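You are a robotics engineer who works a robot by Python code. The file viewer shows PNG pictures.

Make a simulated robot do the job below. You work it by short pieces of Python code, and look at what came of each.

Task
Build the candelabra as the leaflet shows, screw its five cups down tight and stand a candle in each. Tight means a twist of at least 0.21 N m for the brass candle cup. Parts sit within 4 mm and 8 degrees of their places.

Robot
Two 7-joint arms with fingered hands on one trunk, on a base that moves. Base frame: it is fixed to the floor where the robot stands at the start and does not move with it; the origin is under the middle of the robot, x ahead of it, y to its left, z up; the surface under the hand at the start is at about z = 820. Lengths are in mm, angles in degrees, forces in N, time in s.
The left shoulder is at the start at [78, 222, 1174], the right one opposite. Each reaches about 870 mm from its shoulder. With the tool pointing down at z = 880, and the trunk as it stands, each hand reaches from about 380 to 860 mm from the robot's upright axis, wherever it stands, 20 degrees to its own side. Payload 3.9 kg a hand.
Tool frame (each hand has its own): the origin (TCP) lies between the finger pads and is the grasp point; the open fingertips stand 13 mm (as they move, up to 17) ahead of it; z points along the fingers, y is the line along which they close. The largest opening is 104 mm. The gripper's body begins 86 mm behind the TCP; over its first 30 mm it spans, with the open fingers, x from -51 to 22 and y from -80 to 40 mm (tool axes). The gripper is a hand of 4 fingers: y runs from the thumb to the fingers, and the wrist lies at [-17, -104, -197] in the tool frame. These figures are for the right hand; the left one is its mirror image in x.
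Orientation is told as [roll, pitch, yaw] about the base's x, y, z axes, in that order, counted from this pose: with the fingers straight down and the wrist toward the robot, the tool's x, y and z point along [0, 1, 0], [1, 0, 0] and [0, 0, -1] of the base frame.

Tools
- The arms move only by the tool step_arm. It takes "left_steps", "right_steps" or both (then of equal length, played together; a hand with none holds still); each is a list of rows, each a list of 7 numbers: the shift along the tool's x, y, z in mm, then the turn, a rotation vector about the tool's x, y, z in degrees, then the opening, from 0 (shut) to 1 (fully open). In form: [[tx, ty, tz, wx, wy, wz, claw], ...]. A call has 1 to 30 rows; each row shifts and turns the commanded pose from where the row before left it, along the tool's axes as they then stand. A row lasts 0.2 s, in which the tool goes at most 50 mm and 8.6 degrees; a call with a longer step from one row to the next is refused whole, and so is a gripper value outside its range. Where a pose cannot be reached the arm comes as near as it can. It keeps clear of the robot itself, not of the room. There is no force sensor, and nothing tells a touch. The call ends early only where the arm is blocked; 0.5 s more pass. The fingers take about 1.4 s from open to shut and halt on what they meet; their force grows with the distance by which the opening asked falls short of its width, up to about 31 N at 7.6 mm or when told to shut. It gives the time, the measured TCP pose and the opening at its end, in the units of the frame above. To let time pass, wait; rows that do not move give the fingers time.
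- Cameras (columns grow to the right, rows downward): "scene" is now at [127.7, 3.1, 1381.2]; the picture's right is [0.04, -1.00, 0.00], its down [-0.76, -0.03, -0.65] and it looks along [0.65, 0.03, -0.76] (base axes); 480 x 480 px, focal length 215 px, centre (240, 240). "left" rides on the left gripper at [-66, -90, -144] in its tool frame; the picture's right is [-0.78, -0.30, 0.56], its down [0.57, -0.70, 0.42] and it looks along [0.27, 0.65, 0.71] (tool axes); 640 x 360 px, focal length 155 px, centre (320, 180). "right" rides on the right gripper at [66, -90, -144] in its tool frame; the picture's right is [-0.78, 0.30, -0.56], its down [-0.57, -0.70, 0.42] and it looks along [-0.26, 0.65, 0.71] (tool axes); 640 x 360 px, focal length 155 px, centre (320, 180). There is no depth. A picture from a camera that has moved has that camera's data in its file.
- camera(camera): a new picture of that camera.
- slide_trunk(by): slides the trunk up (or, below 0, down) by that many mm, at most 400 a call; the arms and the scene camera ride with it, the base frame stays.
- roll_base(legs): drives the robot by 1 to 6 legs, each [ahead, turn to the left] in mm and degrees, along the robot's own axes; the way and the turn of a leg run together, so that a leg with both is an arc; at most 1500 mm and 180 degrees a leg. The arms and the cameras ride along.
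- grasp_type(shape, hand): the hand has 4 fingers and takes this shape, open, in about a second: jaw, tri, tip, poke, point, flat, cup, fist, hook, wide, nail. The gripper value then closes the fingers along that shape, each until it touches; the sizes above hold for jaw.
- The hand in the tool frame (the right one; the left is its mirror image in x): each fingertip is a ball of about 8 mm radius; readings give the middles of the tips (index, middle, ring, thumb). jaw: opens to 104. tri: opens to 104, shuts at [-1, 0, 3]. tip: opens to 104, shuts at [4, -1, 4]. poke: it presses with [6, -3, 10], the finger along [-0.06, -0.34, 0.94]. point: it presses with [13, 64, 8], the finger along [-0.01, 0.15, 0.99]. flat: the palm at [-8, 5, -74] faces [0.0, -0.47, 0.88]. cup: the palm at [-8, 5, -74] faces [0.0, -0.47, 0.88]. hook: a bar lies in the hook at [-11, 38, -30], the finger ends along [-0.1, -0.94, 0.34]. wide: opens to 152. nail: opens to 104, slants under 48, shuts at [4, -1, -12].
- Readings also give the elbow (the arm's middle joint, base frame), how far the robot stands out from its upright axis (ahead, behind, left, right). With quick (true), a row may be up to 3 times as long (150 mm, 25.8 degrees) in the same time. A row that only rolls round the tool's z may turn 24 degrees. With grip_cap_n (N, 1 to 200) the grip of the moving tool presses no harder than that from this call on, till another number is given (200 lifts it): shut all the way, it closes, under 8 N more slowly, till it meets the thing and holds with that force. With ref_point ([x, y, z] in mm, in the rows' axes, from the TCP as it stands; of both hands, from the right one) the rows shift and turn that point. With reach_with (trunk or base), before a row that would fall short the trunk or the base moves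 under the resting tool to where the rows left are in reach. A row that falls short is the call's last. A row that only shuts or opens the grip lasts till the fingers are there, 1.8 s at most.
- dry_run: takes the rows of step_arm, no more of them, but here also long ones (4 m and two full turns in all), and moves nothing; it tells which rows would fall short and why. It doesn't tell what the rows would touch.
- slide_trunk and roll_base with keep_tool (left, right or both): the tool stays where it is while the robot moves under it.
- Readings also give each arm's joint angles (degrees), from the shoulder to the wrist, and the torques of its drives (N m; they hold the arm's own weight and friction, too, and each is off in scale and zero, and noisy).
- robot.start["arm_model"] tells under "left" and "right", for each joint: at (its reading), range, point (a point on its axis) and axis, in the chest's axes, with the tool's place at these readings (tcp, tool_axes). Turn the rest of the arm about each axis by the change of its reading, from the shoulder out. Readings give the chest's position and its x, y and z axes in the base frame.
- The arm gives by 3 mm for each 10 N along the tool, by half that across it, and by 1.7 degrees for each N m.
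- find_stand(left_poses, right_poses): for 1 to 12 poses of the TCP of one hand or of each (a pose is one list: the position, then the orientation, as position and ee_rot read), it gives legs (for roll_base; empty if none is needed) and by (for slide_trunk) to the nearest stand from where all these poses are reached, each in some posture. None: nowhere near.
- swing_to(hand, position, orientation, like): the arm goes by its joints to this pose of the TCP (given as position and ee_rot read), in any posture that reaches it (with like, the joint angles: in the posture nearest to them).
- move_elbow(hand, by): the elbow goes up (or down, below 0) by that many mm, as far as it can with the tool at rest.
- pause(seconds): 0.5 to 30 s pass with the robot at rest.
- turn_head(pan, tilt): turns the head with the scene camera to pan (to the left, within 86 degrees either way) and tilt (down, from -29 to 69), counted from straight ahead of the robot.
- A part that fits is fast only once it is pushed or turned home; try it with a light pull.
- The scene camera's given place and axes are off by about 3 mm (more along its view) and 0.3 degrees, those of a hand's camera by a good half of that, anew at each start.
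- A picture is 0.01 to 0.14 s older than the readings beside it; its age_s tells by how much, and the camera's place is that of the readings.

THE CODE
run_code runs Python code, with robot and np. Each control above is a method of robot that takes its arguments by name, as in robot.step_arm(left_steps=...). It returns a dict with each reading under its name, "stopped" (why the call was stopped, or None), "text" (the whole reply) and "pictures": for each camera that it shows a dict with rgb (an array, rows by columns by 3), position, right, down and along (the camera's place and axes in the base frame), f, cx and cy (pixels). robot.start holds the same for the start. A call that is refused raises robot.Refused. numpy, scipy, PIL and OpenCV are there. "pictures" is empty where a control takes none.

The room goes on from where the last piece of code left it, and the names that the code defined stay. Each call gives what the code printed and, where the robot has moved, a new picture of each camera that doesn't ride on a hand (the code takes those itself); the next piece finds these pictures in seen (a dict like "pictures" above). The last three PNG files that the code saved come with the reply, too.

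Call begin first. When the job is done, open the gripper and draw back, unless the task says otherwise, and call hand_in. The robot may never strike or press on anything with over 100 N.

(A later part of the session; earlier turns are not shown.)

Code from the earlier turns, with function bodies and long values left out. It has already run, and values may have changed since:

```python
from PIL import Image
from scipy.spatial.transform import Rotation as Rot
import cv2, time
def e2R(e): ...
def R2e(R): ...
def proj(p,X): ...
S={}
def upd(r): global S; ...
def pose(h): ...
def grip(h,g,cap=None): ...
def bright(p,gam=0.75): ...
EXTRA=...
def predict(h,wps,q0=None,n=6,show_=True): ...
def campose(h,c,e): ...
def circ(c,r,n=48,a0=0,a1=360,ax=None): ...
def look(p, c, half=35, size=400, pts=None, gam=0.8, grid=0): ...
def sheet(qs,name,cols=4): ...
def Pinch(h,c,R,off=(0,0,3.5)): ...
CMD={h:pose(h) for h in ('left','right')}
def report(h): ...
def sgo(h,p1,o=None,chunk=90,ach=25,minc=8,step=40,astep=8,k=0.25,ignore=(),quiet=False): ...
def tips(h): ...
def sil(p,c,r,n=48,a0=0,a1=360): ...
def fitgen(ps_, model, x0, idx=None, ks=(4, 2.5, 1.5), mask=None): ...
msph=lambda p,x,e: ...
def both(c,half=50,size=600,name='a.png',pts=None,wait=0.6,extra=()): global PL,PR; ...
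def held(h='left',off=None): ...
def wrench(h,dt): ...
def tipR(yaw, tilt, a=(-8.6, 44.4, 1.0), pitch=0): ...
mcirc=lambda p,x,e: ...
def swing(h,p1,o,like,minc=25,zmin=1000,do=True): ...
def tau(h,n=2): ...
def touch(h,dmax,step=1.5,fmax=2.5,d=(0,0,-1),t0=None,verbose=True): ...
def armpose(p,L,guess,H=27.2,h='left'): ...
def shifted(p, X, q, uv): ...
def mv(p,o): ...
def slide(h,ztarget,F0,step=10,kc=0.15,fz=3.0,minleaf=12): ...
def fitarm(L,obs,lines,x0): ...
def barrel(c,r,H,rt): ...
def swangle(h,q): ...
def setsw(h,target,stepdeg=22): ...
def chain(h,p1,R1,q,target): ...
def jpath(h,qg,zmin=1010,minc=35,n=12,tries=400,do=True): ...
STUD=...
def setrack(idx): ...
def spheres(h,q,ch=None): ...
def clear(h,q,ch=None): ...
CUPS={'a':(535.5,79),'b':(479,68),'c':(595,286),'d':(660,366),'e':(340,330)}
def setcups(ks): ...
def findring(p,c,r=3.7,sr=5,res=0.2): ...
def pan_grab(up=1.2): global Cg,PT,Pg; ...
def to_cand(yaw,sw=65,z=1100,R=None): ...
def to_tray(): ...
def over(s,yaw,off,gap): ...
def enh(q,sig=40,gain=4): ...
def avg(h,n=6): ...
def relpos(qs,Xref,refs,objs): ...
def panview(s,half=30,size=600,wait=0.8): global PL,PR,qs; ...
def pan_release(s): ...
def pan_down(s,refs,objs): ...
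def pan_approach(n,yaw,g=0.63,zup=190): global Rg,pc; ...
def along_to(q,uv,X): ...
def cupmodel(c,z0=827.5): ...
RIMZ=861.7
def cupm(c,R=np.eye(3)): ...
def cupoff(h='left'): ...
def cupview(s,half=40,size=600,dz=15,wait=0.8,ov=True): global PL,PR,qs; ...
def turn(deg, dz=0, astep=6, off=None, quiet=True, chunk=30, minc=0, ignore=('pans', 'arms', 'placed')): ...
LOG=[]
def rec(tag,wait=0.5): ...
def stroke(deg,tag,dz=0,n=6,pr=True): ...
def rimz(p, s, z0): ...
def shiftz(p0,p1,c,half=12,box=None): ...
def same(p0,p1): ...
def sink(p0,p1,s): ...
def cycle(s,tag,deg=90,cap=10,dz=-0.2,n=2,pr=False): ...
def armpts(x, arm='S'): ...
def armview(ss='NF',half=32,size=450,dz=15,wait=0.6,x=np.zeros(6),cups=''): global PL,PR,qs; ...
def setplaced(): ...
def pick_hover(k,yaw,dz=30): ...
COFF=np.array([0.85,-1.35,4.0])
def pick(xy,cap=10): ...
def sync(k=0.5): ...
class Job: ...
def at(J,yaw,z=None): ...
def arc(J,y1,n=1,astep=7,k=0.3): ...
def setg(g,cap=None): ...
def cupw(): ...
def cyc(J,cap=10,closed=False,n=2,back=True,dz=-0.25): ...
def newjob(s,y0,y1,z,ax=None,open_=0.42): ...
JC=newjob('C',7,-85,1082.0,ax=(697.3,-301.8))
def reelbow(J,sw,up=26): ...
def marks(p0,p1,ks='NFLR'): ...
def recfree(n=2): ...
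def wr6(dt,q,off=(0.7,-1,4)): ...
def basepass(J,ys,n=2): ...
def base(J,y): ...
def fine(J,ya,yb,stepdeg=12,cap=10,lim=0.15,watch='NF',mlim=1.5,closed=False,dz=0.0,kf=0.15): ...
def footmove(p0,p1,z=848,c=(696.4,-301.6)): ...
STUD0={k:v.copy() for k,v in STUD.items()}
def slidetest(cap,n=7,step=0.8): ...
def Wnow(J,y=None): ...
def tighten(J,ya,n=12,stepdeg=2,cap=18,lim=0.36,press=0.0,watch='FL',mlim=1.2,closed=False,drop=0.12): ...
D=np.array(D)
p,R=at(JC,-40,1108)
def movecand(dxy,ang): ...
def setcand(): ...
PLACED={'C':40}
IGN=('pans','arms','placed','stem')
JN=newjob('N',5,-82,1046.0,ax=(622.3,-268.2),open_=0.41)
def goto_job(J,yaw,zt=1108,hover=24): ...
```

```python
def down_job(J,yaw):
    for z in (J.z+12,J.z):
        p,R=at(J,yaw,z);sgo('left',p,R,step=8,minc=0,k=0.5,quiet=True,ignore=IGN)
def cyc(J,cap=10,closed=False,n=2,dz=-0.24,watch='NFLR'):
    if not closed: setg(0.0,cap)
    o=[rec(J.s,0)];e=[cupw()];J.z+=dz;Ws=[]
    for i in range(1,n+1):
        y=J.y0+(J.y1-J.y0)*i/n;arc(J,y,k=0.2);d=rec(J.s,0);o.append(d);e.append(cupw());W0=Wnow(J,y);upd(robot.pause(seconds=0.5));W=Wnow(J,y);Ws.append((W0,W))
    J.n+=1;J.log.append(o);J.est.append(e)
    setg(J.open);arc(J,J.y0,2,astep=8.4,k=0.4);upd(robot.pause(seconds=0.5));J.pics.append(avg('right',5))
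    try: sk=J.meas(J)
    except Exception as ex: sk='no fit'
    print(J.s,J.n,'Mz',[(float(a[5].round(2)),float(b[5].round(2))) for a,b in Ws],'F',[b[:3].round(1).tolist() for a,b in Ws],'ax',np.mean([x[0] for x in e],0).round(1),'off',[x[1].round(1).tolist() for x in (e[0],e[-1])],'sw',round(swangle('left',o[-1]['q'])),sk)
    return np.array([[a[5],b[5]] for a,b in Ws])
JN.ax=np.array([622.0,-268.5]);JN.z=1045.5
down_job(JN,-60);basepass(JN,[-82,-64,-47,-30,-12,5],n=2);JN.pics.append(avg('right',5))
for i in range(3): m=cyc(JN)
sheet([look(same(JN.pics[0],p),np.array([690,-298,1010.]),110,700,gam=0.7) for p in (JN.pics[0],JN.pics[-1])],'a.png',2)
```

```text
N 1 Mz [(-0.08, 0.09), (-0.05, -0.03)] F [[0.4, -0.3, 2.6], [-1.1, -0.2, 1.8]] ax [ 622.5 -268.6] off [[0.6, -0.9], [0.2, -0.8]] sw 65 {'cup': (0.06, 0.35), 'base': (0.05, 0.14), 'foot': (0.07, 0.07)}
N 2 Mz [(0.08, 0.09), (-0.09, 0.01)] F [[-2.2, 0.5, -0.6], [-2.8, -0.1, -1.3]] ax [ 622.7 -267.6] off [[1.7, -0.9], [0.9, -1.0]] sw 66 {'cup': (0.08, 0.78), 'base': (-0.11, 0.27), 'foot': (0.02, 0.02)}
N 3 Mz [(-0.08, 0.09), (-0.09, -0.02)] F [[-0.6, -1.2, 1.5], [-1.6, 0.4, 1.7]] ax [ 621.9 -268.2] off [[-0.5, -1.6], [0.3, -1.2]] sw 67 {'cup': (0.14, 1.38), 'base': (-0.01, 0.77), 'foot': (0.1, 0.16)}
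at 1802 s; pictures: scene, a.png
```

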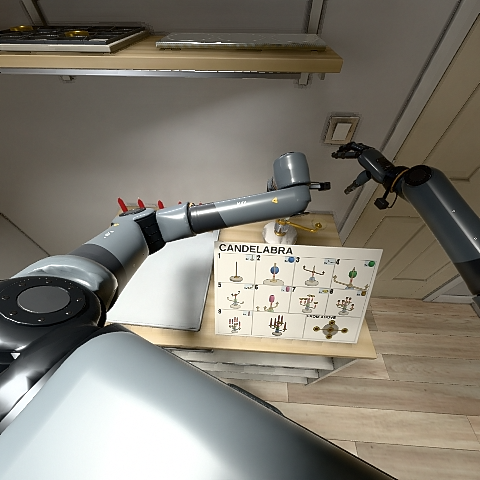

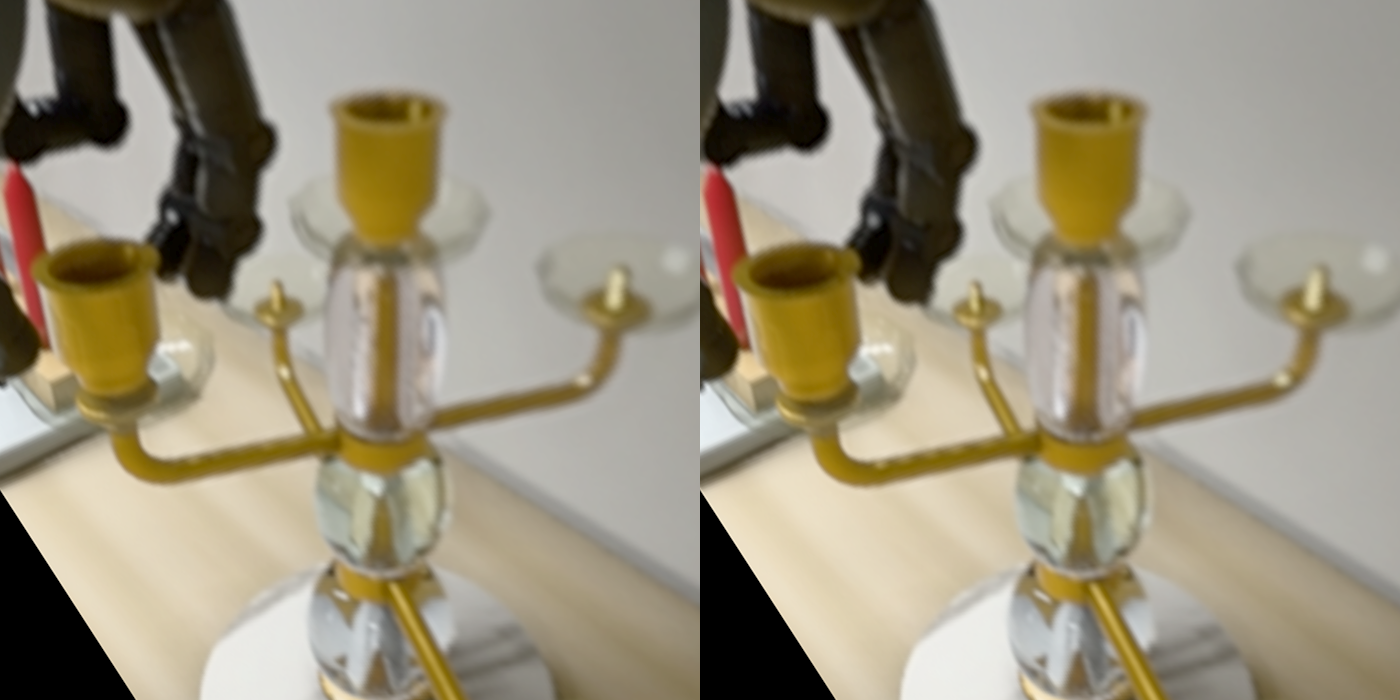

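```python
def run(J,nmax,thr=0.13,blim=2.0):
    for i in range(nmax):
        m=cyc(J)
        b=J.meas(J)['base']
        if m[-1].mean()<-thr or m.mean()<-thr*0.8: print('seating');return True
        if np.abs(b).max()>blim: print('base moved');return False
    return False
run(JN,6)
sheet([look(same(JN.pics[0],p),np.array([690,-298,1010.]),110,700,gam=0.7) for p in (JN.pics[0],JN.pics[-1])],'a.png',2)
```

```text
N 4 Mz [(0.05, 0.03), (-0.13, -0.01)] F [[0.5, 0.1, 1.6], [-1.7, 0.4, 1.6]] ax [ 622.4 -268.2] off [[-0.3, -1.1], [0.7, -1.2]] sw 70 {'cup': (-0.07, 1.5), 'base': (-0.16, 0.65), 'foot': (-0.0, -0.08)}
N 5 Mz [(0.01, 0.06), (-0.02, -0.05)] F [[-0.6, -0.5, 0.6], [-1.6, 1.7, 0.7]] ax [ 621.9 -268.7] off [[1.7, -1.4], [0.1, -0.9]] sw 70 {'cup': (0.18, 1.96), 'base': (-0.2, 0.86), 'foot': (0.02, -0.05)}
N 6 Mz [(-0.07, 0.05), (-0.14, -0.08)] F [[-2.0, 2.4, 1.1], [-1.5, 3.0, 2.3]] ax [ 621.5 -269.4] off [[0.7, -2.8], [0.4, -2.1]] sw 71 {'cup': (0.19, 2.01), 'base': (-0.16, 0.65), 'foot': (0.03, 0.07)}
N 7 Mz [(0.06, 0.03), (-0.12, 0.02)] F [[0.5, 0.6, -0.8], [-1.5, 1.5, -0.4]] ax [ 620.8 -269.4] off [[-1.2, -2.0], [-0.8, -2.1]] sw 74 {'cup': (0.25, 2.27), 'base': (-0.16, 0.71), 'foot': (0.03, 0.02)}
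N 8 Mz [(-0.12, -0.07), (-0.15, -0.05)] F [[-0.6, 3.4, 1.7], [1.3, 2.7, 2.5]] ax [ 622.8 -268.9] off [[0.7, -2.6], [2.5, -1.9]] sw 74 {'cup': (0.07, 1.96), 'base': (-0.17, 0.14), 'foot': (-0.09, -0.08)}
N 9 Mz [(0.07, 0.03), (-0.14, -0.07)] F [[-0.9, 0.8, -1.0], [-1.9, 2.0, 1.8]] ax [ 621.6 -269.2] off [[0.5, -2.2], [1.0, -1.2]] sw 76 {'cup': (0.14, 2.58), 'base': (-0.12, 0.61), 'foot': (0.05, -0.04)}
at 1870 s; pictures: scene, a.png
```

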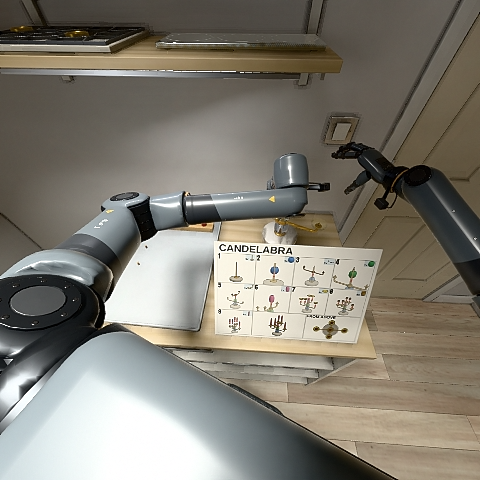

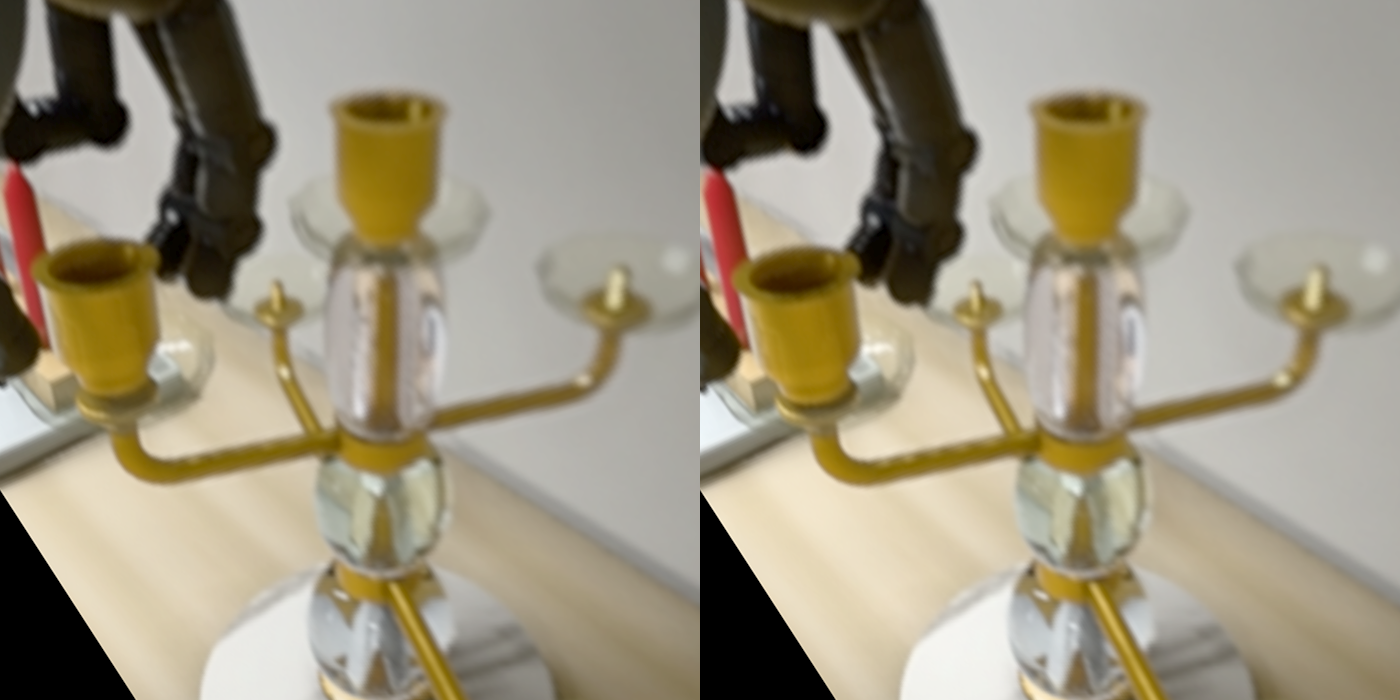

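```python
JN.ax=np.array([621.8,-269.1]);JN.off=np.array([0.7,-1.4])
reelbow(JN,58,up=24)
basepass(JN,[-12,-30,-47,-64,-82,-55,-20,5],n=2)
o=fine(JN,5,-79,stepdeg=12,cap=12,lim=0.13,watch='FL',kf=0.0,dz=-0.2)
```

```text
swivel 57.2 [ 50.  38. -48. 101.  26. -98.  80.]
left cmd [ 623.48 -269.64 1043.27] [0.1  0.   5.05] cmd-meas [-0.22 -0.04  0.07] [-0.1  -0.01 -0.05] w 43.8 q [ 48.  38. -49. 100.  24. -95.  81.] {'leaf': (39, 1), 'stem': (24, 6), 'arms': (28, 6), 'pans': (9, 6), 'placed': (14, 6)}
-7 F [0.5, -0.5, 4.8] Mz 0.01 [[-7.6, 17.9], [11.5, 16.3], [0.0, -22.1]] {'F': (0.28, 0.12), 'L': (0.16, -0.01)}
-19 F [0.5, -0.2, 2.6] Mz -0.04 [[-7.6, 17.9], [11.5, 16.3], [0.0, -22.1]] {'F': (0.43, 0.11), 'L': (0.36, 0.12)}
-31 F [-2.2, -0.4, 2.0] Mz -0.04 [[-7.6, 17.9], [11.4, 17.8], [0.0, -22.4]] {'F': (0.23, -0.03), 'L': (0.13, -0.06)}
-43 F [-2.4, -1.8, 1.5] Mz -0.08 [[-7.6, 17.9], [11.4, 17.8], [0.0, -22.4]] {'F': (0.43, 0.05), 'L': (0.2, 0.28)}
-55 F [-2.0, -2.1, 1.4] Mz -0.1 [[-7.6, 17.9], [11.1, 16.3], [0.0, -22.4]] {'F': (0.33, 0.11), 'L': (0.26, 0.68)}
-67 F [-1.8, -2.6, 0.6] Mz -0.15 [[-7.6, 17.9], [11.1, 16.3], [1.8, -23.1]] {'F': (0.3, 0.04), 'L': (0.61, 1.64)}
stop
at 1908 s; pictures: scene
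```

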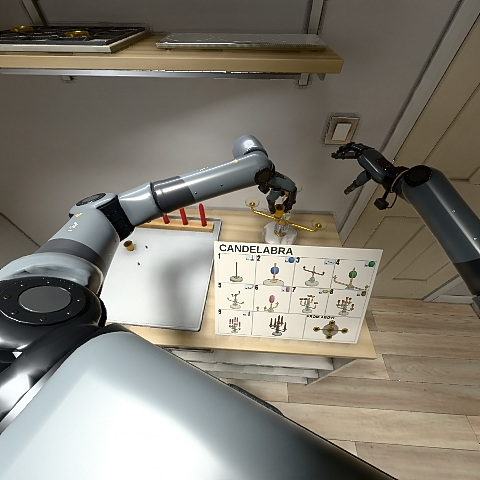

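```python
setg(0.41)
JN.off=np.array([3.0,-1.3])
o=tighten(JN,4,n=14,stepdeg=6,cap=25,press=0.0,lim=0.34,drop=0.13,watch='F',mlim=1.5)
```

```text
start [1.43, 0.37, 3.46, 0.01, 0.07, 0.03] [ 621.5 -269.2] [ 3.4 -0.8]
-2 Ftool [0.2, 1.2, -3.0] Mz -0.1 -0.03 [[-7.4, 14.3], [10.5, 18.0], [-0.8, -20.9]] {'F': (0.03, 0.04)}
-8 Ftool [1.2, 1.0, -2.7] Mz -0.06 -0.08 [[-7.4, 14.3], [11.0, 17.5], [-0.9, -19.8]] {'F': (0.45, 0.37)}
-14 Ftool [0.6, 0.8, -3.1] Mz -0.18 -0.13 [[-8.0, 13.9], [11.0, 17.5], [0.2, -19.7]] {'F': (1.47, 1.11)}
-20 Ftool [0.3, 0.5, -3.0] Mz -0.22 -0.18 [[-7.6, 13.9], [11.0, 17.5], [0.2, -19.7]] {'F': (1.66, 1.14)}
moved
at 1924 s; pictures: scene
```

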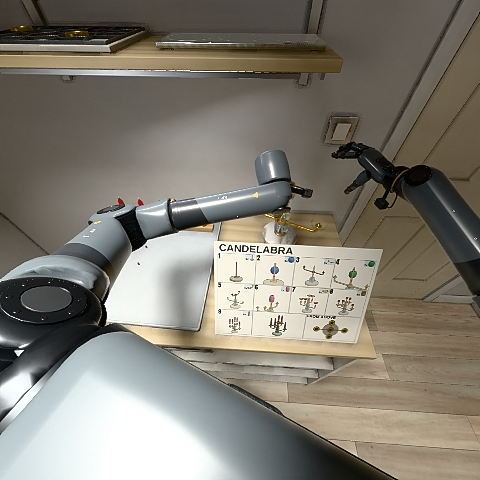

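```python
pn=avg('right',6);p0=JN.pics[-1];print(marks(p0,pn));print('foot',shiftz(p0,same(p0,pn),np.array([745,-325,848.]),14),'arm R',shiftz(p0,same(p0,pn),np.array([662,-380,919.]),12))
def diffview(p0,p1,c,half,size=650,name='a.png'):
    a=look(p0,c,half,size,gam=0.7)['img'];b=look(same(p0,p1),c,half,size,gam=0.7)['img']
    d=np.clip(128+2.5*(b.astype(float)-a),0,255).astype(np.uint8);sheet([a,b,d],name,3)
diffview(p0,pn,np.array([690,-298,960.]),150)
```

```text
{'N': (0.31, -0.64), 'F': (1.48, 1.17), 'L': (0.84, 0.05), 'R': (-0.52, 0.33)}
foot (0.09, 0.15, 0.989) arm R (-0.56, 0.11, 0.933)
at 1924 s; pictures: a.png
```

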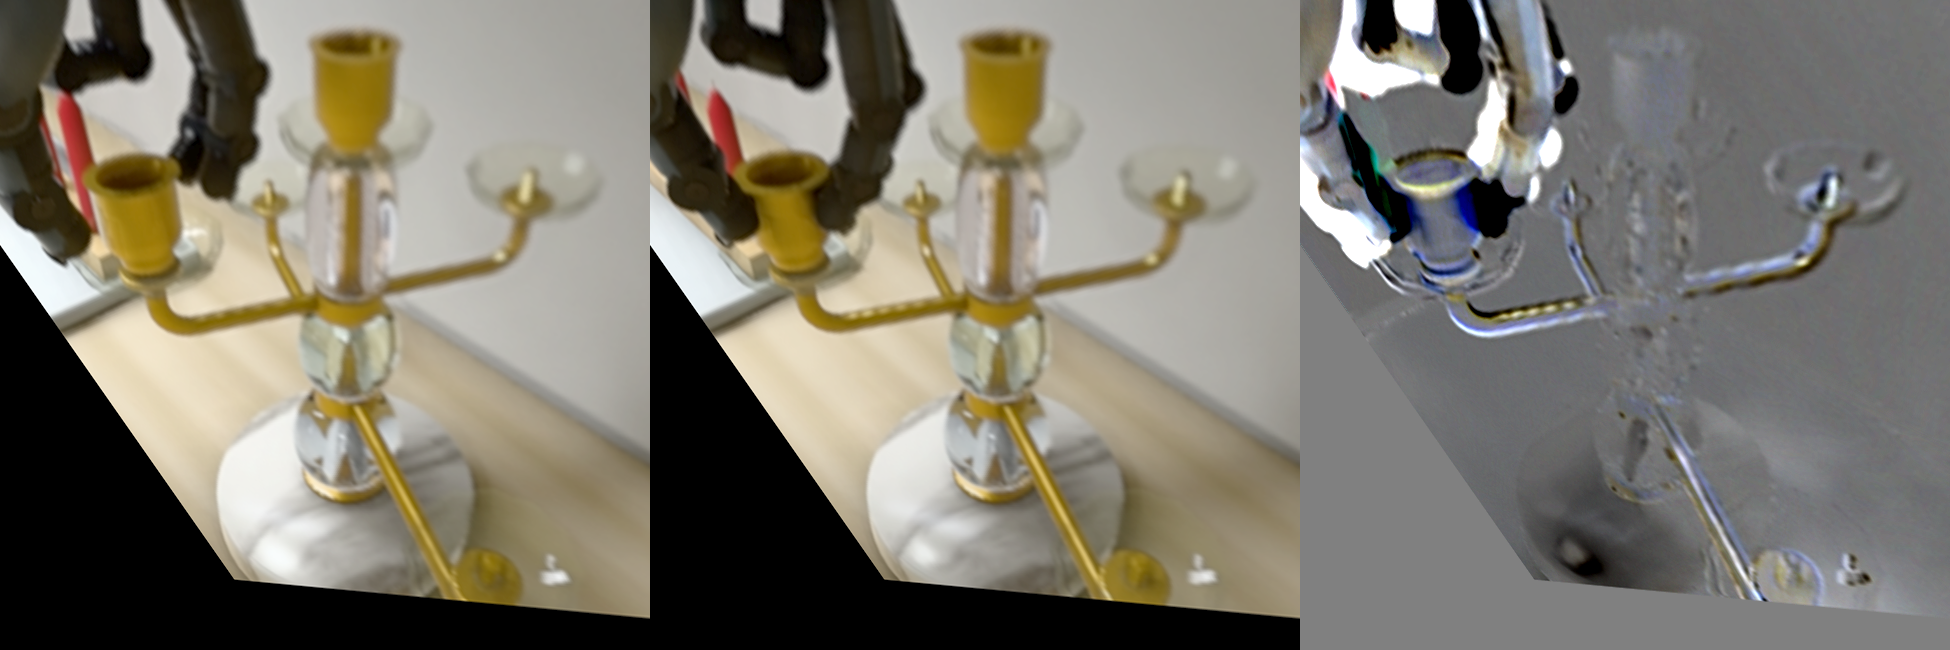

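```python
JN.z-=1.0
o=tighten(JN,-20,n=10,stepdeg=6,closed=True,lim=0.34,drop=0.13,watch='FR',mlim=2.5)
```

```text
start [0.35, -0.01, 1.03, -0.0, 0.04, -0.19] [ 623.2 -269.9] [ 4.5 -0.8]
-26 Ftool [0.4, 0.8, -0.7] Mz -0.24 -0.17 [[-7.6, 12.8], [11.0, 17.5], [0.2, -19.7]] {'F': (0.31, 0.56), 'R': (-0.2, 0.1)}
-32 Ftool [-0.0, 0.4, -2.6] Mz -0.29 -0.19 [[-7.6, 12.8], [11.0, 19.3], [0.2, -19.7]] {'F': (0.36, 0.56), 'R': (-0.72, 0.41)}
-38 Ftool [-0.9, 1.5, -1.5] Mz -0.22 -0.23 [[-7.4, 13.5], [10.7, 17.8], [0.2, -19.7]] {'F': (0.9, 0.92), 'R': (-0.54, 0.37)}
-44 Ftool [-0.8, 1.6, -2.6] Mz -0.34 -0.29 [[-7.4, 13.5], [10.7, 17.8], [0.2, -19.7]] {'F': (0.92, 1.3), 'R': (-0.85, 0.52)}
-50 Ftool [4.3, 2.9, -1.4] Mz -0.17 -0.07 [[-8.0, 8.5], [10.8, 17.8], [0.2, -16.6]] {'F': (1.19, 1.25), 'R': (-0.58, 0.33)}
slip?
at 1934 s; pictures: scene
```

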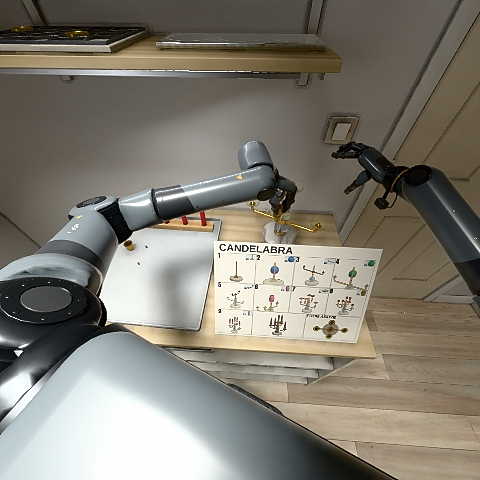

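```python
setg(0.45);upd(robot.pause(seconds=0.6));pn=avg('right',6);print(marks(JN.pics[-1],pn))
p,R=CMD['left'];sgo('left',p+[0,0,24],R,step=10,minc=0,ignore=IGN,quiet=True)
JN.off=np.array([2.3,-1.3]);x=goto_job(JN,-50,zt=JN.z+24)
diffview(JN.pics[-1],pn,np.array([690,-298,960.]),150,name='b.png')
```

```text
{'N': (0.44, -0.94), 'F': (1.86, 1.45), 'L': (-0.78, -1.01), 'R': (-1.68, 0.94)}
left cmd [ 620.76 -271.7  1065.88] [ -0.04  -0.08 -50.  ] cmd-meas [0.16 0.2  0.38] [0.13 0.03 0.  ] w 46.0 q [ 49.  53. -46. 105.  56. -65.  27.] {'stem': (28, 6), 'pans': (14, 6), 'placed': (17, 6)}
[ 623.34 -265.77 1050.64   16.5 ] [ 621.43 -269.64 1061.49]
at 1940 s; pictures: scene, a.png, b.png
```

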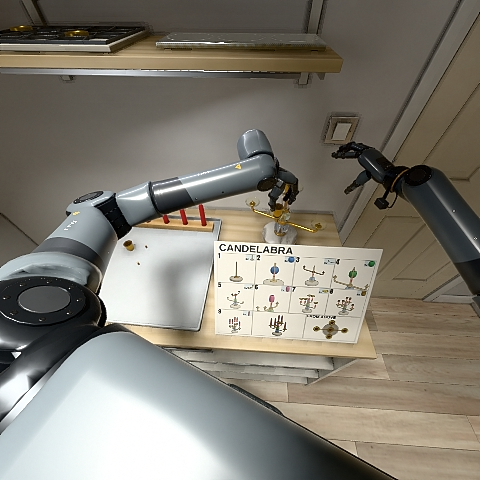

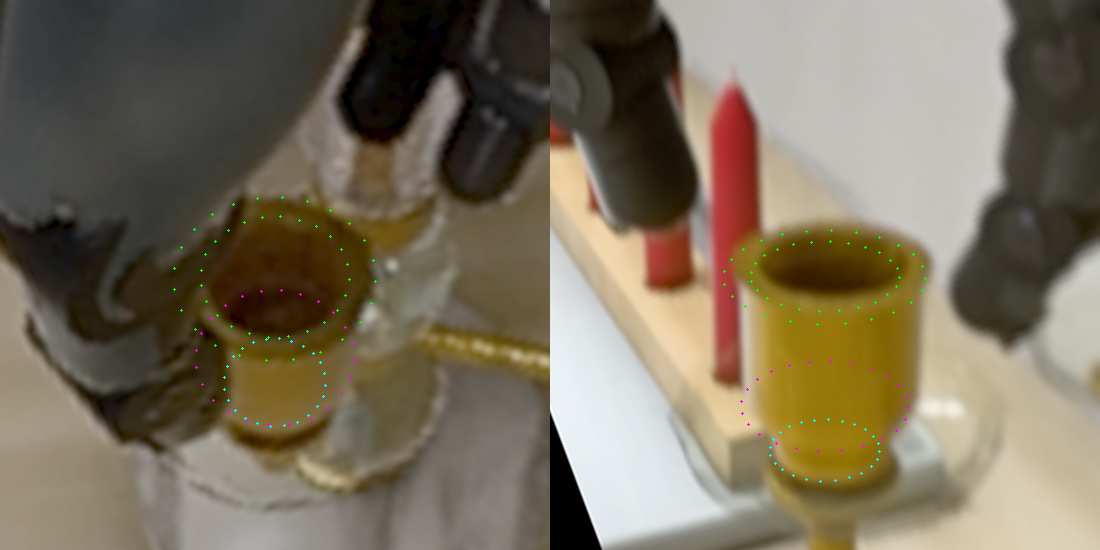

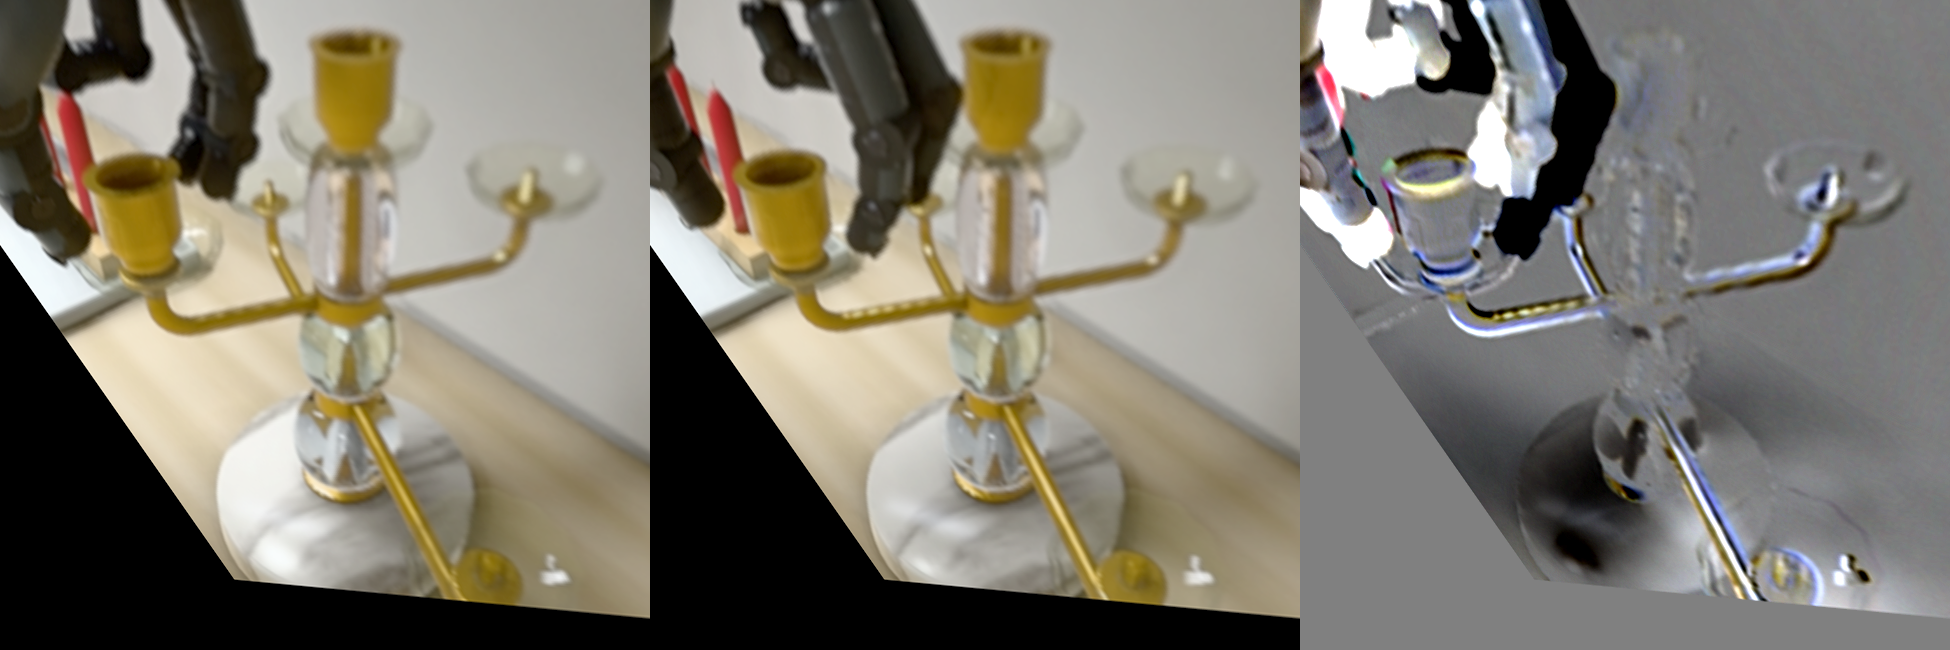

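```python
JN.ax=np.array([622.6,-267.6]);JN.off=np.array([2.0,-1.3]);JN.z=1043.5;setg(0.42)
down_job(JN,-50)
o=tighten(JN,-5,n=12,stepdeg=3.5,cap=27,press=1.5,lim=0.33,drop=0.12,watch='FR',mlim=2.5)
```

```text
start [0.89, 2.16, -1.93, 0.0, 0.06, 0.06] [ 621.7 -267. ] [ 4.1 -0.8]
-8.5 Ftool [1.7, 0.0, 2.6] Mz -0.13 -0.05 [[-7.6, 15.6], [11.2, 18.1], [-1.0, -19.3]] {'F': (0.49, 0.12), 'R': (-0.09, 0.1)}
-12.0 Ftool [0.6, 0.5, 2.3] Mz -0.16 -0.17 [[-7.6, 15.6], [11.2, 18.1], [-0.9, -19.4]] {'F': (0.76, 0.64), 'R': (-0.35, 0.24)}
-15.5 Ftool [1.3, 0.1, 2.5] Mz -0.27 -0.22 [[-7.6, 15.6], [10.8, 18.8], [-0.7, -18.9]] {'F': (0.86, 0.64), 'R': (-0.63, 0.4)}
-19.0 Ftool [1.1, 0.2, 2.8] Mz -0.33 -0.25 [[-8.0, 14.6], [10.8, 18.8], [-0.7, -18.9]] {'F': (1.1, 0.84), 'R': (-0.9, 0.54)}
-22.5 Ftool [1.9, 1.5, 2.4] Mz -0.29 -0.3 [[-8.0, 14.6], [10.8, 18.8], [0.4, -18.4]] {'F': (1.39, 1.33), 'R': (-0.92, 0.55)}
-26.0 Ftool [1.5, 1.5, 2.3] Mz -0.37 -0.27 [[-8.0, 14.6], [10.8, 18.8], [0.4, -18.4]] {'F': (1.59, 1.24), 'R': (-0.99, 0.59)}
-29.5 Ftool [2.7, 0.8, 2.3] Mz -0.3 -0.3 [[-8.0, 14.6], [10.8, 18.8], [1.5, -18.9]] {'F': (1.24, 1.36), 'R': (-1.37, 0.76)}
-33.0 Ftool [3.1, 0.1, 2.0] Mz -0.34 -0.32 [[-8.0, 14.6], [10.8, 18.8], [1.5, -18.9]] {'F': (1.18, 1.13), 'R': (-1.6, 0.85)}
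-36.5 Ftool [2.6, 0.2, 2.1] Mz -0.43 -0.34 [[-8.0, 14.6], [10.8, 18.8], [1.5, -18.9]] {'F': (1.34, 1.39), 'R': (-1.58, 0.85)}
reached
at 1962 s; pictures: scene
```

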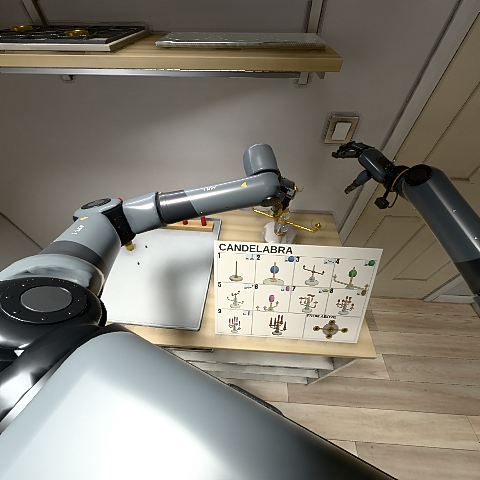

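```python
setg(0.40);upd(robot.pause(seconds=0.6));pn=avg('right',6);print(marks(JN.pics[-1],pn),S['left_fingertips'])
p,R=pose('left')
# ortho slice through the tool's y-z plane
ys=np.arange(-90,90,0.2);zs=np.arange(-100,40,0.2);Y,Z=np.meshgrid(ys,zs);P=p+Y[...,None]*R[:,1]+Z[...,None]*R[:,2]
uv=proj(pn,P)-0.5;a=cv2.remap(bright(pn,0.6),uv[...,0].astype(np.float32),uv[...,1].astype(np.float32),cv2.INTER_CUBIC)
for y in range(-80,90,10): cv2.line(a,(int((y+90)*5),0),(int((y+90)*5),699),(0,120,255) if y%50 else (255,255,0),1)
for z in range(-100,40,10): cv2.line(a,(0,int((z+100)*5)),(899,int((z+100)*5)),(0,120,255) if z%50 else (255,255,0),1)
for s in spheres('left',S['left_joint angles']):
    if s[4]==6:
        l=R.T@(s[:3]-p);cv2.circle(a,(int((l[1]+90)*5),int((l[2]+100)*5)),int(s[3]*5),(255,0,255),1)
Image.fromarray(a).save('a.png')
```

```text
{'N': (1.01, -0.57), 'F': (2.81, 2.52), 'L': (4.36, 0.87), 'R': (-2.16, 1.17)} [[-9.3, 28.0, 4.0], [10.7, 28.4, 4.4], [29.7, -6.4, -53.2], [-0.3, -29.7, 2.5]]
at 1965 s; pictures: scene, a.png
```

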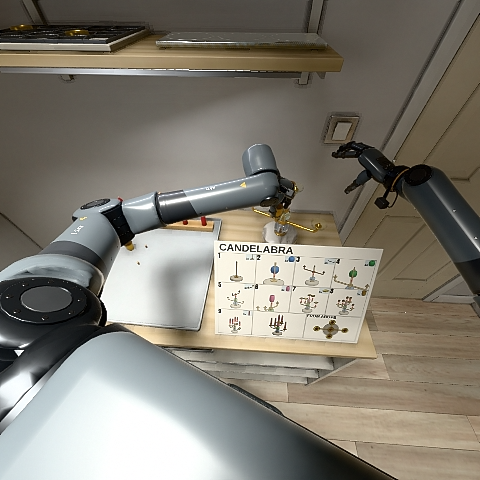

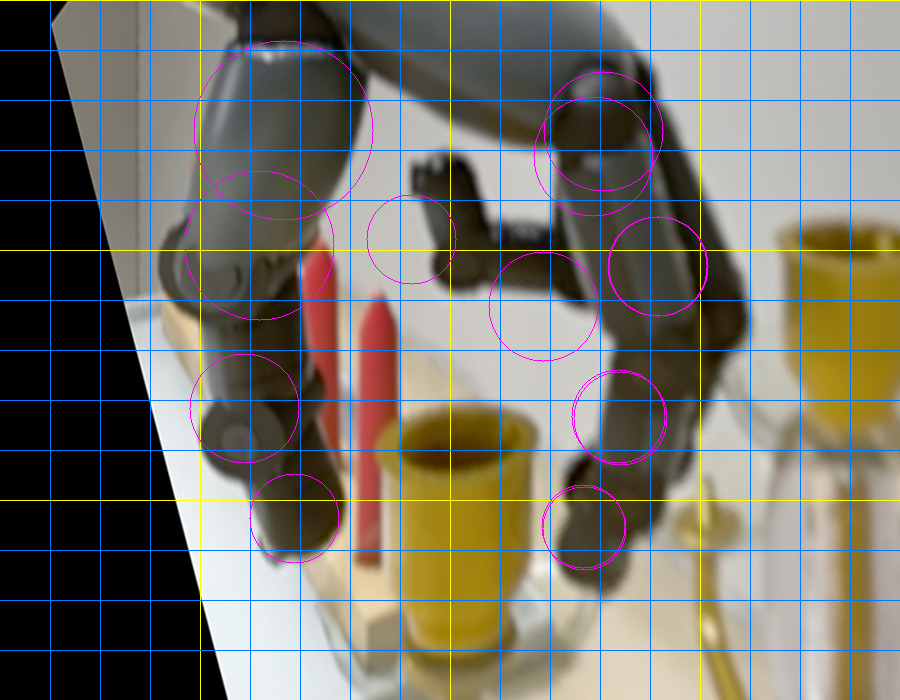

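```python
def turnarm(ks,ang):
    Q=Rot.from_euler('z',ang,degrees=True).as_matrix();c=STUD['C'].copy()
    for k in ks: STUD[k]=Q@(STUD[k]-c)+c
turnarm('NF',-2.0);turnarm('LR',-1.5);print(STUD)
p,R=CMD['left'];sgo('left',[p[0],p[1],1104],R,step=15,minc=0,quiet=True,ignore=IGN)
PLACED={'C':40,'N':39.5};setcand()
to_tray();setcups('de');grip('left',0.5,10)
for yaw in (0,30):
    R=e2R((0,0,yaw));t=Pinch('left',[*CUPS['c'],RIMZ-12],R,COFF);print(yaw);predict('left',[(t+[0,0,90],R),(t+[0,0,30],R),(t,R)])
```

```text
{'L': array([ 752.38, -187.26,  952.5 ]), 'R': array([ 640.46, -420.84,  953.56]), 'F': array([ 768.39, -342.07, 1012.54]), 'N': array([ 623.47, -266.38, 1013.23]), 'C': array([ 696.1, -304.1, 1048.5])}
swivel 49.4 [ 34.  49. -19. 107.  49. -80.  21.]
swivel 53.3 [ -8.  54.   9. 125.  35. -81.  41.]
left w 49.4 [[-10.3, 33.3, 4.1], [10.7, 34.0, 3.5], [29.7, -6.4, -53.2], [-0.5, -34.2, 3.7]]
0
   [596.35 285.15 943.7 ] True [-22.  51.  24.  99.  50. -57.   9.] {}
   [596.35 285.15 883.7 ] True [-20.  48.  18.  93.  47. -50.   7.] {'cups': (54, 6), 'pegs': (56, 6)}
   [596.35 285.15 853.7 ] True [-18.  46.  16.  89.  46. -47.   6.] {'cups': (49, 6), 'pegs': (43, 6)}
30
   [596.59 285.94 943.7 ] True [-18.  47.  19. 102.  24. -68.  47.] {}
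   [596.59 285.94 883.7 ] True [-17.  43.  14.  95.  19. -60.  48.] {'cups': (45, 6), 'pegs': (56, 6)}
   [596.59 285.94 853.7 ] True [-16.  42.  12.  91.  17. -56.  48.] {'cups': (35, 6), 'pegs': (42, 6)}
at 1973 s; pictures: scene
```

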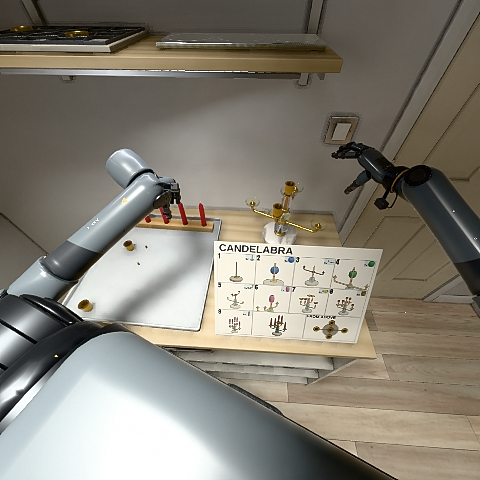

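```python
x=pick_hover('c',0,dz=36)
p=avg('left',3)
sheet([look(p,[*CUPS['c'],RIMZ],45,600,cupm(x[:3])+[tips('left')]),look(p,[*CUPS['d'],RIMZ],60,600,cupm([*CUPS['d'],RIMZ])),look(p,[*CUPS['e'],RIMZ],60,600,cupm([*CUPS['e'],RIMZ]))],'a.png',3)
```

```text
left cmd [596.29 285.05 889.86] [ 0.04 -0.04 -0.08] cmd-meas [ 0.09  0.15 -0.24] [-0.06  0.06  0.12] w 49.7 q [-20.  48.  20.  93.  47. -52.   7.] {}
[593.46 286.3  861.7   16.5 ] tool pt [594.06 286.66 885.9 ]
at 1979 s; pictures: scene, a.png
```

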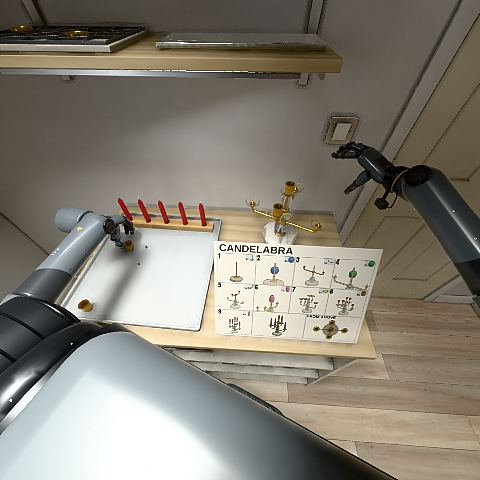

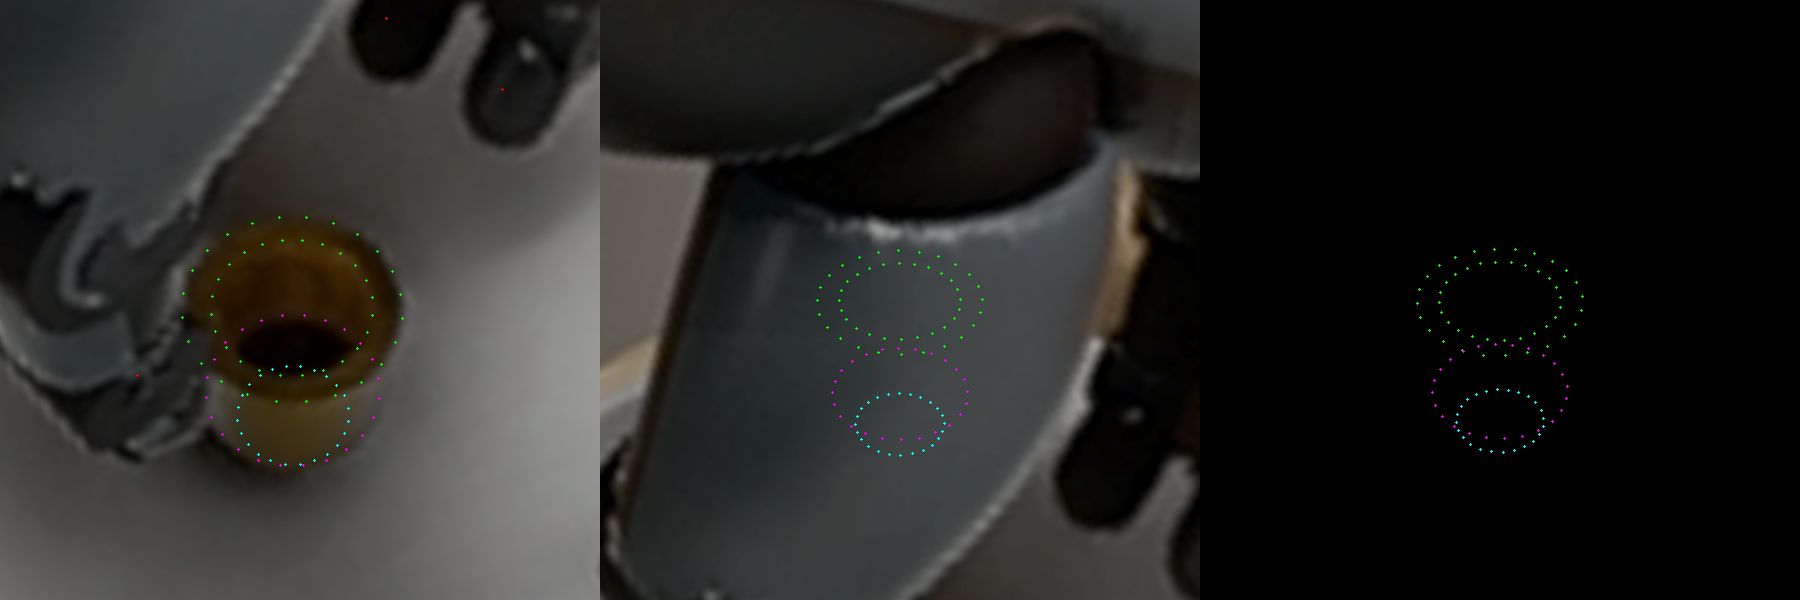

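```python
pick((593.0,286.0))
to_cand(-25,62,z=1100)
BOFF=np.array([*cupoff()[0][:2],27.0]);print(BOFF)
JF=newjob('F',15,-50,1046,open_=0.38);JF.off=np.array([0.8,-1.2])
predict('left',[((755,-240,1095),(0,0,-25)),at(JF,-25,1090),at(JF,-45,1066)]+[at(JF,y) for y in (-45,-55,-62,-25,0,15,25,35)])
```

```text
left w 22.0 [[-8.0, 15.4, 3.9], [11.3, 17.6, 3.1], [29.7, -6.4, -53.2], [0.0, -24.2, 3.4]]
21.0 (array([ 3.4 , -1.46,  2.83]), np.float64(20.63599317161134))
swivel 59.8 [ 37.  56. -28. 109.  46. -78.  39.]
[ 0.24 -1.39 27.  ]
   [ 755. -240. 1095.] True [ 57.  40. -39.  76.  45. -72.  32.] {'shelf': (27, 3), 'pans': (55, 6), 'placed': (57, 6)}
   [ 769.13 -343.31 1090.  ] True [ 71.  24. -46.  50.  43. -65.  32.] {'shelf': (33, 3), 'wall': (51, 4), 'stem': (41, 6), 'pans': (27, 6), 'placed': (22, 6), 'other': (55, 4)}
   [ 768.67 -343.49 1066.  ] True [ 72.  23. -43.  44.  58. -59.   4.] {'shelf': (42, 3), 'wall': (50, 4), 'stem': (39, 6), 'arms': (41, 6), 'pans': (26, 6), 'placed': (25, 6), 'other': (52, 4)}
   [ 768.67 -343.49 1046.  ] True [ 71.  22. -44.  42.  57. -57.   3.] {'wall': (50, 4), 'stem': (29, 6), 'arms': (22, 6), 'pans': (7, 6), 'placed': (22, 6), 'other': (53, 4)}
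   [ 768.42 -343.52 1046.  ] True [ 75.  20. -42.  32.  67. -57. -16.] {'wall': (50, 4), 'stem': (30, 6), 'arms': (22, 6), 'pans': (7, 6), 'placed': (22, 6), 'other': (55, 4)}
   [ 768.24 -343.51 1046.  ] False [ 82.  19. -57.  21.  91. -55. -30.] {'wall': (50, 4), 'stem': (31, 6), 'arms': (22, 6), 'pans': (7, 6), 'placed': (24, 6), 'other': (53, 4)}
   [ 769.13 -343.31 1046.  ] False [ 81. -11.  63.  28. -49. -55.  -1.] {'wall': (43, 4), 'stem': (28, 6), 'arms': (22, 6), 'pans': (6, 6), 'placed': (20, 6), 'other': (53, 5)}
   [ 769.59 -342.87 1046.  ] True [ 81. -10.  55.  19. -64. -58.  39.] {'wall': (51, 4), 'stem': (28, 6), 'arms': (22, 6), 'pans': (7, 6), 'placed': (20, 6), 'other': (4, 5)}
   [ 769.75 -342.54 1046.  ] False [ 82.   5. -61.  17.  39. -68.  71.] {'wall': (56, 4), 'stem': (34, 6), 'arms': (22, 6), 'pans': (7, 6), 'placed': (26, 6), 'other': (-17, 5)}
   [ 769.81 -342.29 1046.  ] False [  92.   11. -114.   27.   89.  -67.   90.] {'wall': (57, 6), 'stem': (35, 6), 'arms': (20, 6), 'pans': (7, 6), 'placed': (29, 6), 'other': (-17, 5)}
   [ 769.83 -342.04 1046.  ] False [  97.   16. -115.   27.   88.  -72.  101.] {'shelf': (8, 3), 'wall': (30, 6), 'stem': (45, 6), 'arms': (40, 6), 'pans': (28, 6), 'placed': (35, 6), 'other': (-4, 5)}
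at 1995 s; pictures: scene, b.png
```

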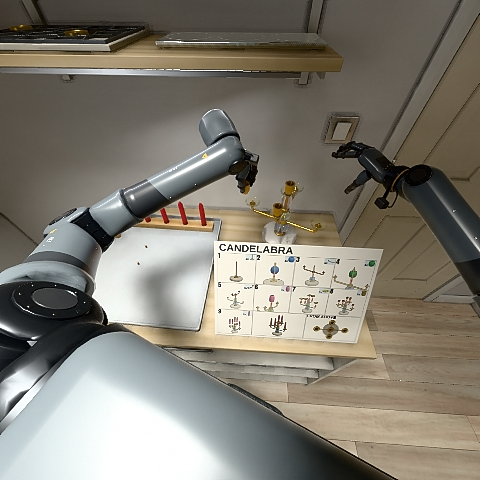

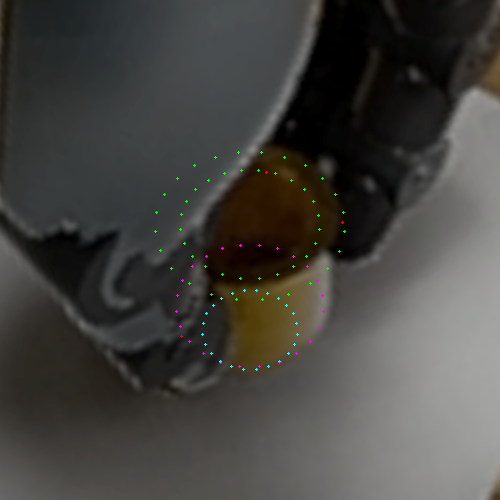

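```python
p,R=campose('right',(520,-485,1175),(0,-45,8));sgo('right',p,R,step=25)
q=predict('left',[((755,-240,1095),(0,0,-25)),at(JF,-25,1090),at(JF,-25)],show_=False)
predict('left',[at(JF,y) for y in (-10,0,8,15,22)],q0=q)
predict('left',[at(JF,y) for y in (-40,-48,-54)],q0=q)
upd(robot.pause(seconds=0.6));pr=avg('right',4);Image.fromarray(bright(pr,0.8)).resize((1280,720),Image.BICUBIC).save('a.png')
```

```text
right cmd [ 692.78 -527.3  1136.94] [ -0.02 -45.     8.02] cmd-meas [ 0.78 -0.1  -0.36] [ 0.05  0.01 -0.02] w 103.0 q [ 44.  30. -31.  80.  34. -22.  13.] {}
   [ 769.43 -343.07 1046.  ] True [ 70.  19. -49.  44.  34. -65.  50.] {'wall': (51, 4), 'stem': (28, 6), 'arms': (22, 6), 'pans': (7, 6), 'placed': (20, 6)}
   [ 769.59 -342.87 1046.  ] True [ 72.  16. -51.  39.  31. -68.  60.] {'wall': (53, 4), 'stem': (31, 6), 'arms': (22, 6), 'pans': (7, 6), 'placed': (22, 6)}
   [ 769.68 -342.7  1046.  ] True [ 75.  12. -52.  32.  30. -70.  66.] {'wall': (55, 4), 'stem': (34, 6), 'arms': (22, 6), 'pans': (7, 6), 'placed': (26, 6), 'other': (57, 5)}
   [ 769.75 -342.54 1046.  ] True [ 82.   6. -63.  17.  41. -67.  71.] {'wall': (57, 4), 'stem': (37, 6), 'arms': (22, 6), 'pans': (7, 6), 'placed': (29, 6), 'other': (47, 5)}
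   [ 769.8  -342.37 1046.  ] False [  91.    9. -113.   24.   89.  -65.   85.] {'wall': (57, 6), 'stem': (37, 6), 'arms': (22, 6), 'pans': (7, 6), 'placed': (30, 6), 'other': (42, 5)}
   [ 768.79 -343.46 1046.  ] True [ 70.  23. -45.  44.  53. -57.  11.] {'wall': (50, 4), 'stem': (28, 6), 'arms': (22, 6), 'pans': (7, 6), 'placed': (20, 6)}
   [ 768.59 -343.5  1046.  ] True [ 71.  22. -44.  40.  60. -57.  -2.] {'wall': (50, 4), 'stem': (29, 6), 'arms': (22, 6), 'pans': (7, 6), 'placed': (21, 6)}
   [ 768.44 -343.52 1046.  ] True [ 74.  20. -43.  33.  66. -57. -14.] {'wall': (50, 4), 'stem': (30, 6), 'arms': (22, 6), 'pans': (7, 6), 'placed': (23, 6)}
at 1996 s; pictures: scene, a.png
```

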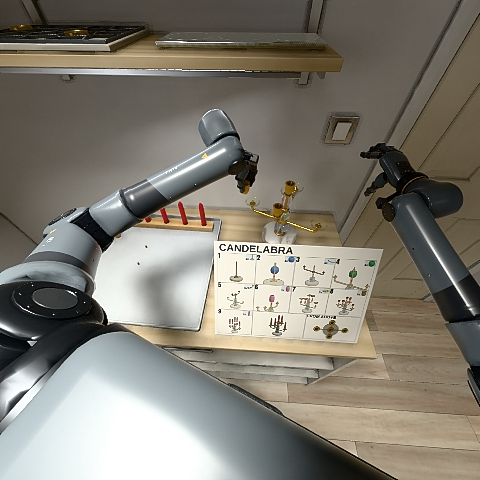

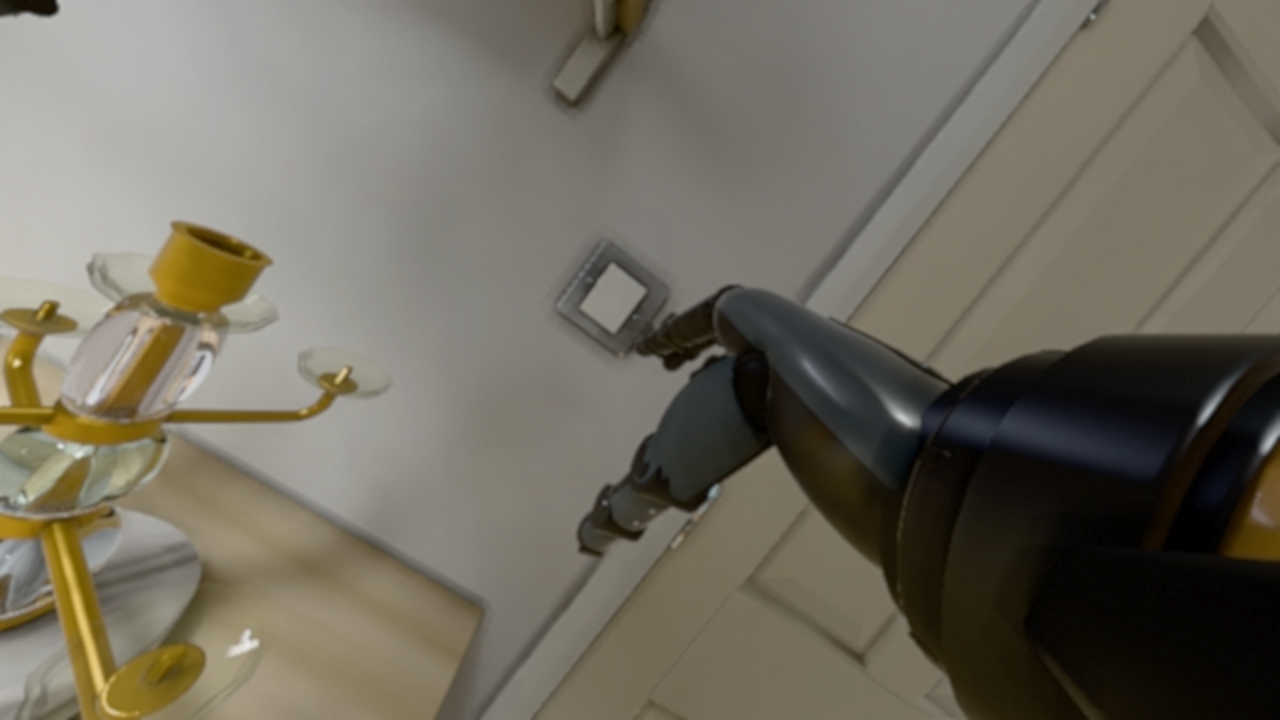

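```python
JF.y0=5;JF.y1=-52
sgo('left',(755,-240,1098),(0,0,-25),quiet=True,step=30)
BOFF=np.array([0.8,-1.3,26.5]);R=e2R((0,0,-25));t=Pinch('left',STUD['F']+[0,0,13.5+12],R,BOFF)
sgo('left',[t[0],t[1],1095],R,quiet=True,step=25)
R=e2R((0,0,-48));t=Pinch('left',STUD['F']+[0,0,13.5+12],R,BOFF);sgo('left',t+[0,0,10],R,step=15,k=0.4,quiet=True);sgo('left',t,R,step=6,k=0.4)
cupview('F');print(cupoff(),held(off=BOFF))
```

```text
left cmd [ 768.68 -343.27 1064.52] [ -0.     0.08 -47.92] cmd-meas [-0.02 -0.47  0.02] [-0.09 -0.08 -0.12] w 21.4 q [ 72.  22. -41.  40.  59. -59.  -2.] {'stem': (39, 6), 'pans': (26, 6), 'placed': (26, 6)}
(array([ 1.33, -1.16,  3.53]), np.float64(20.612137199161957)) [ 768.16 -341.63 1038.4 ]
at 2003 s; pictures: scene, a.png
```

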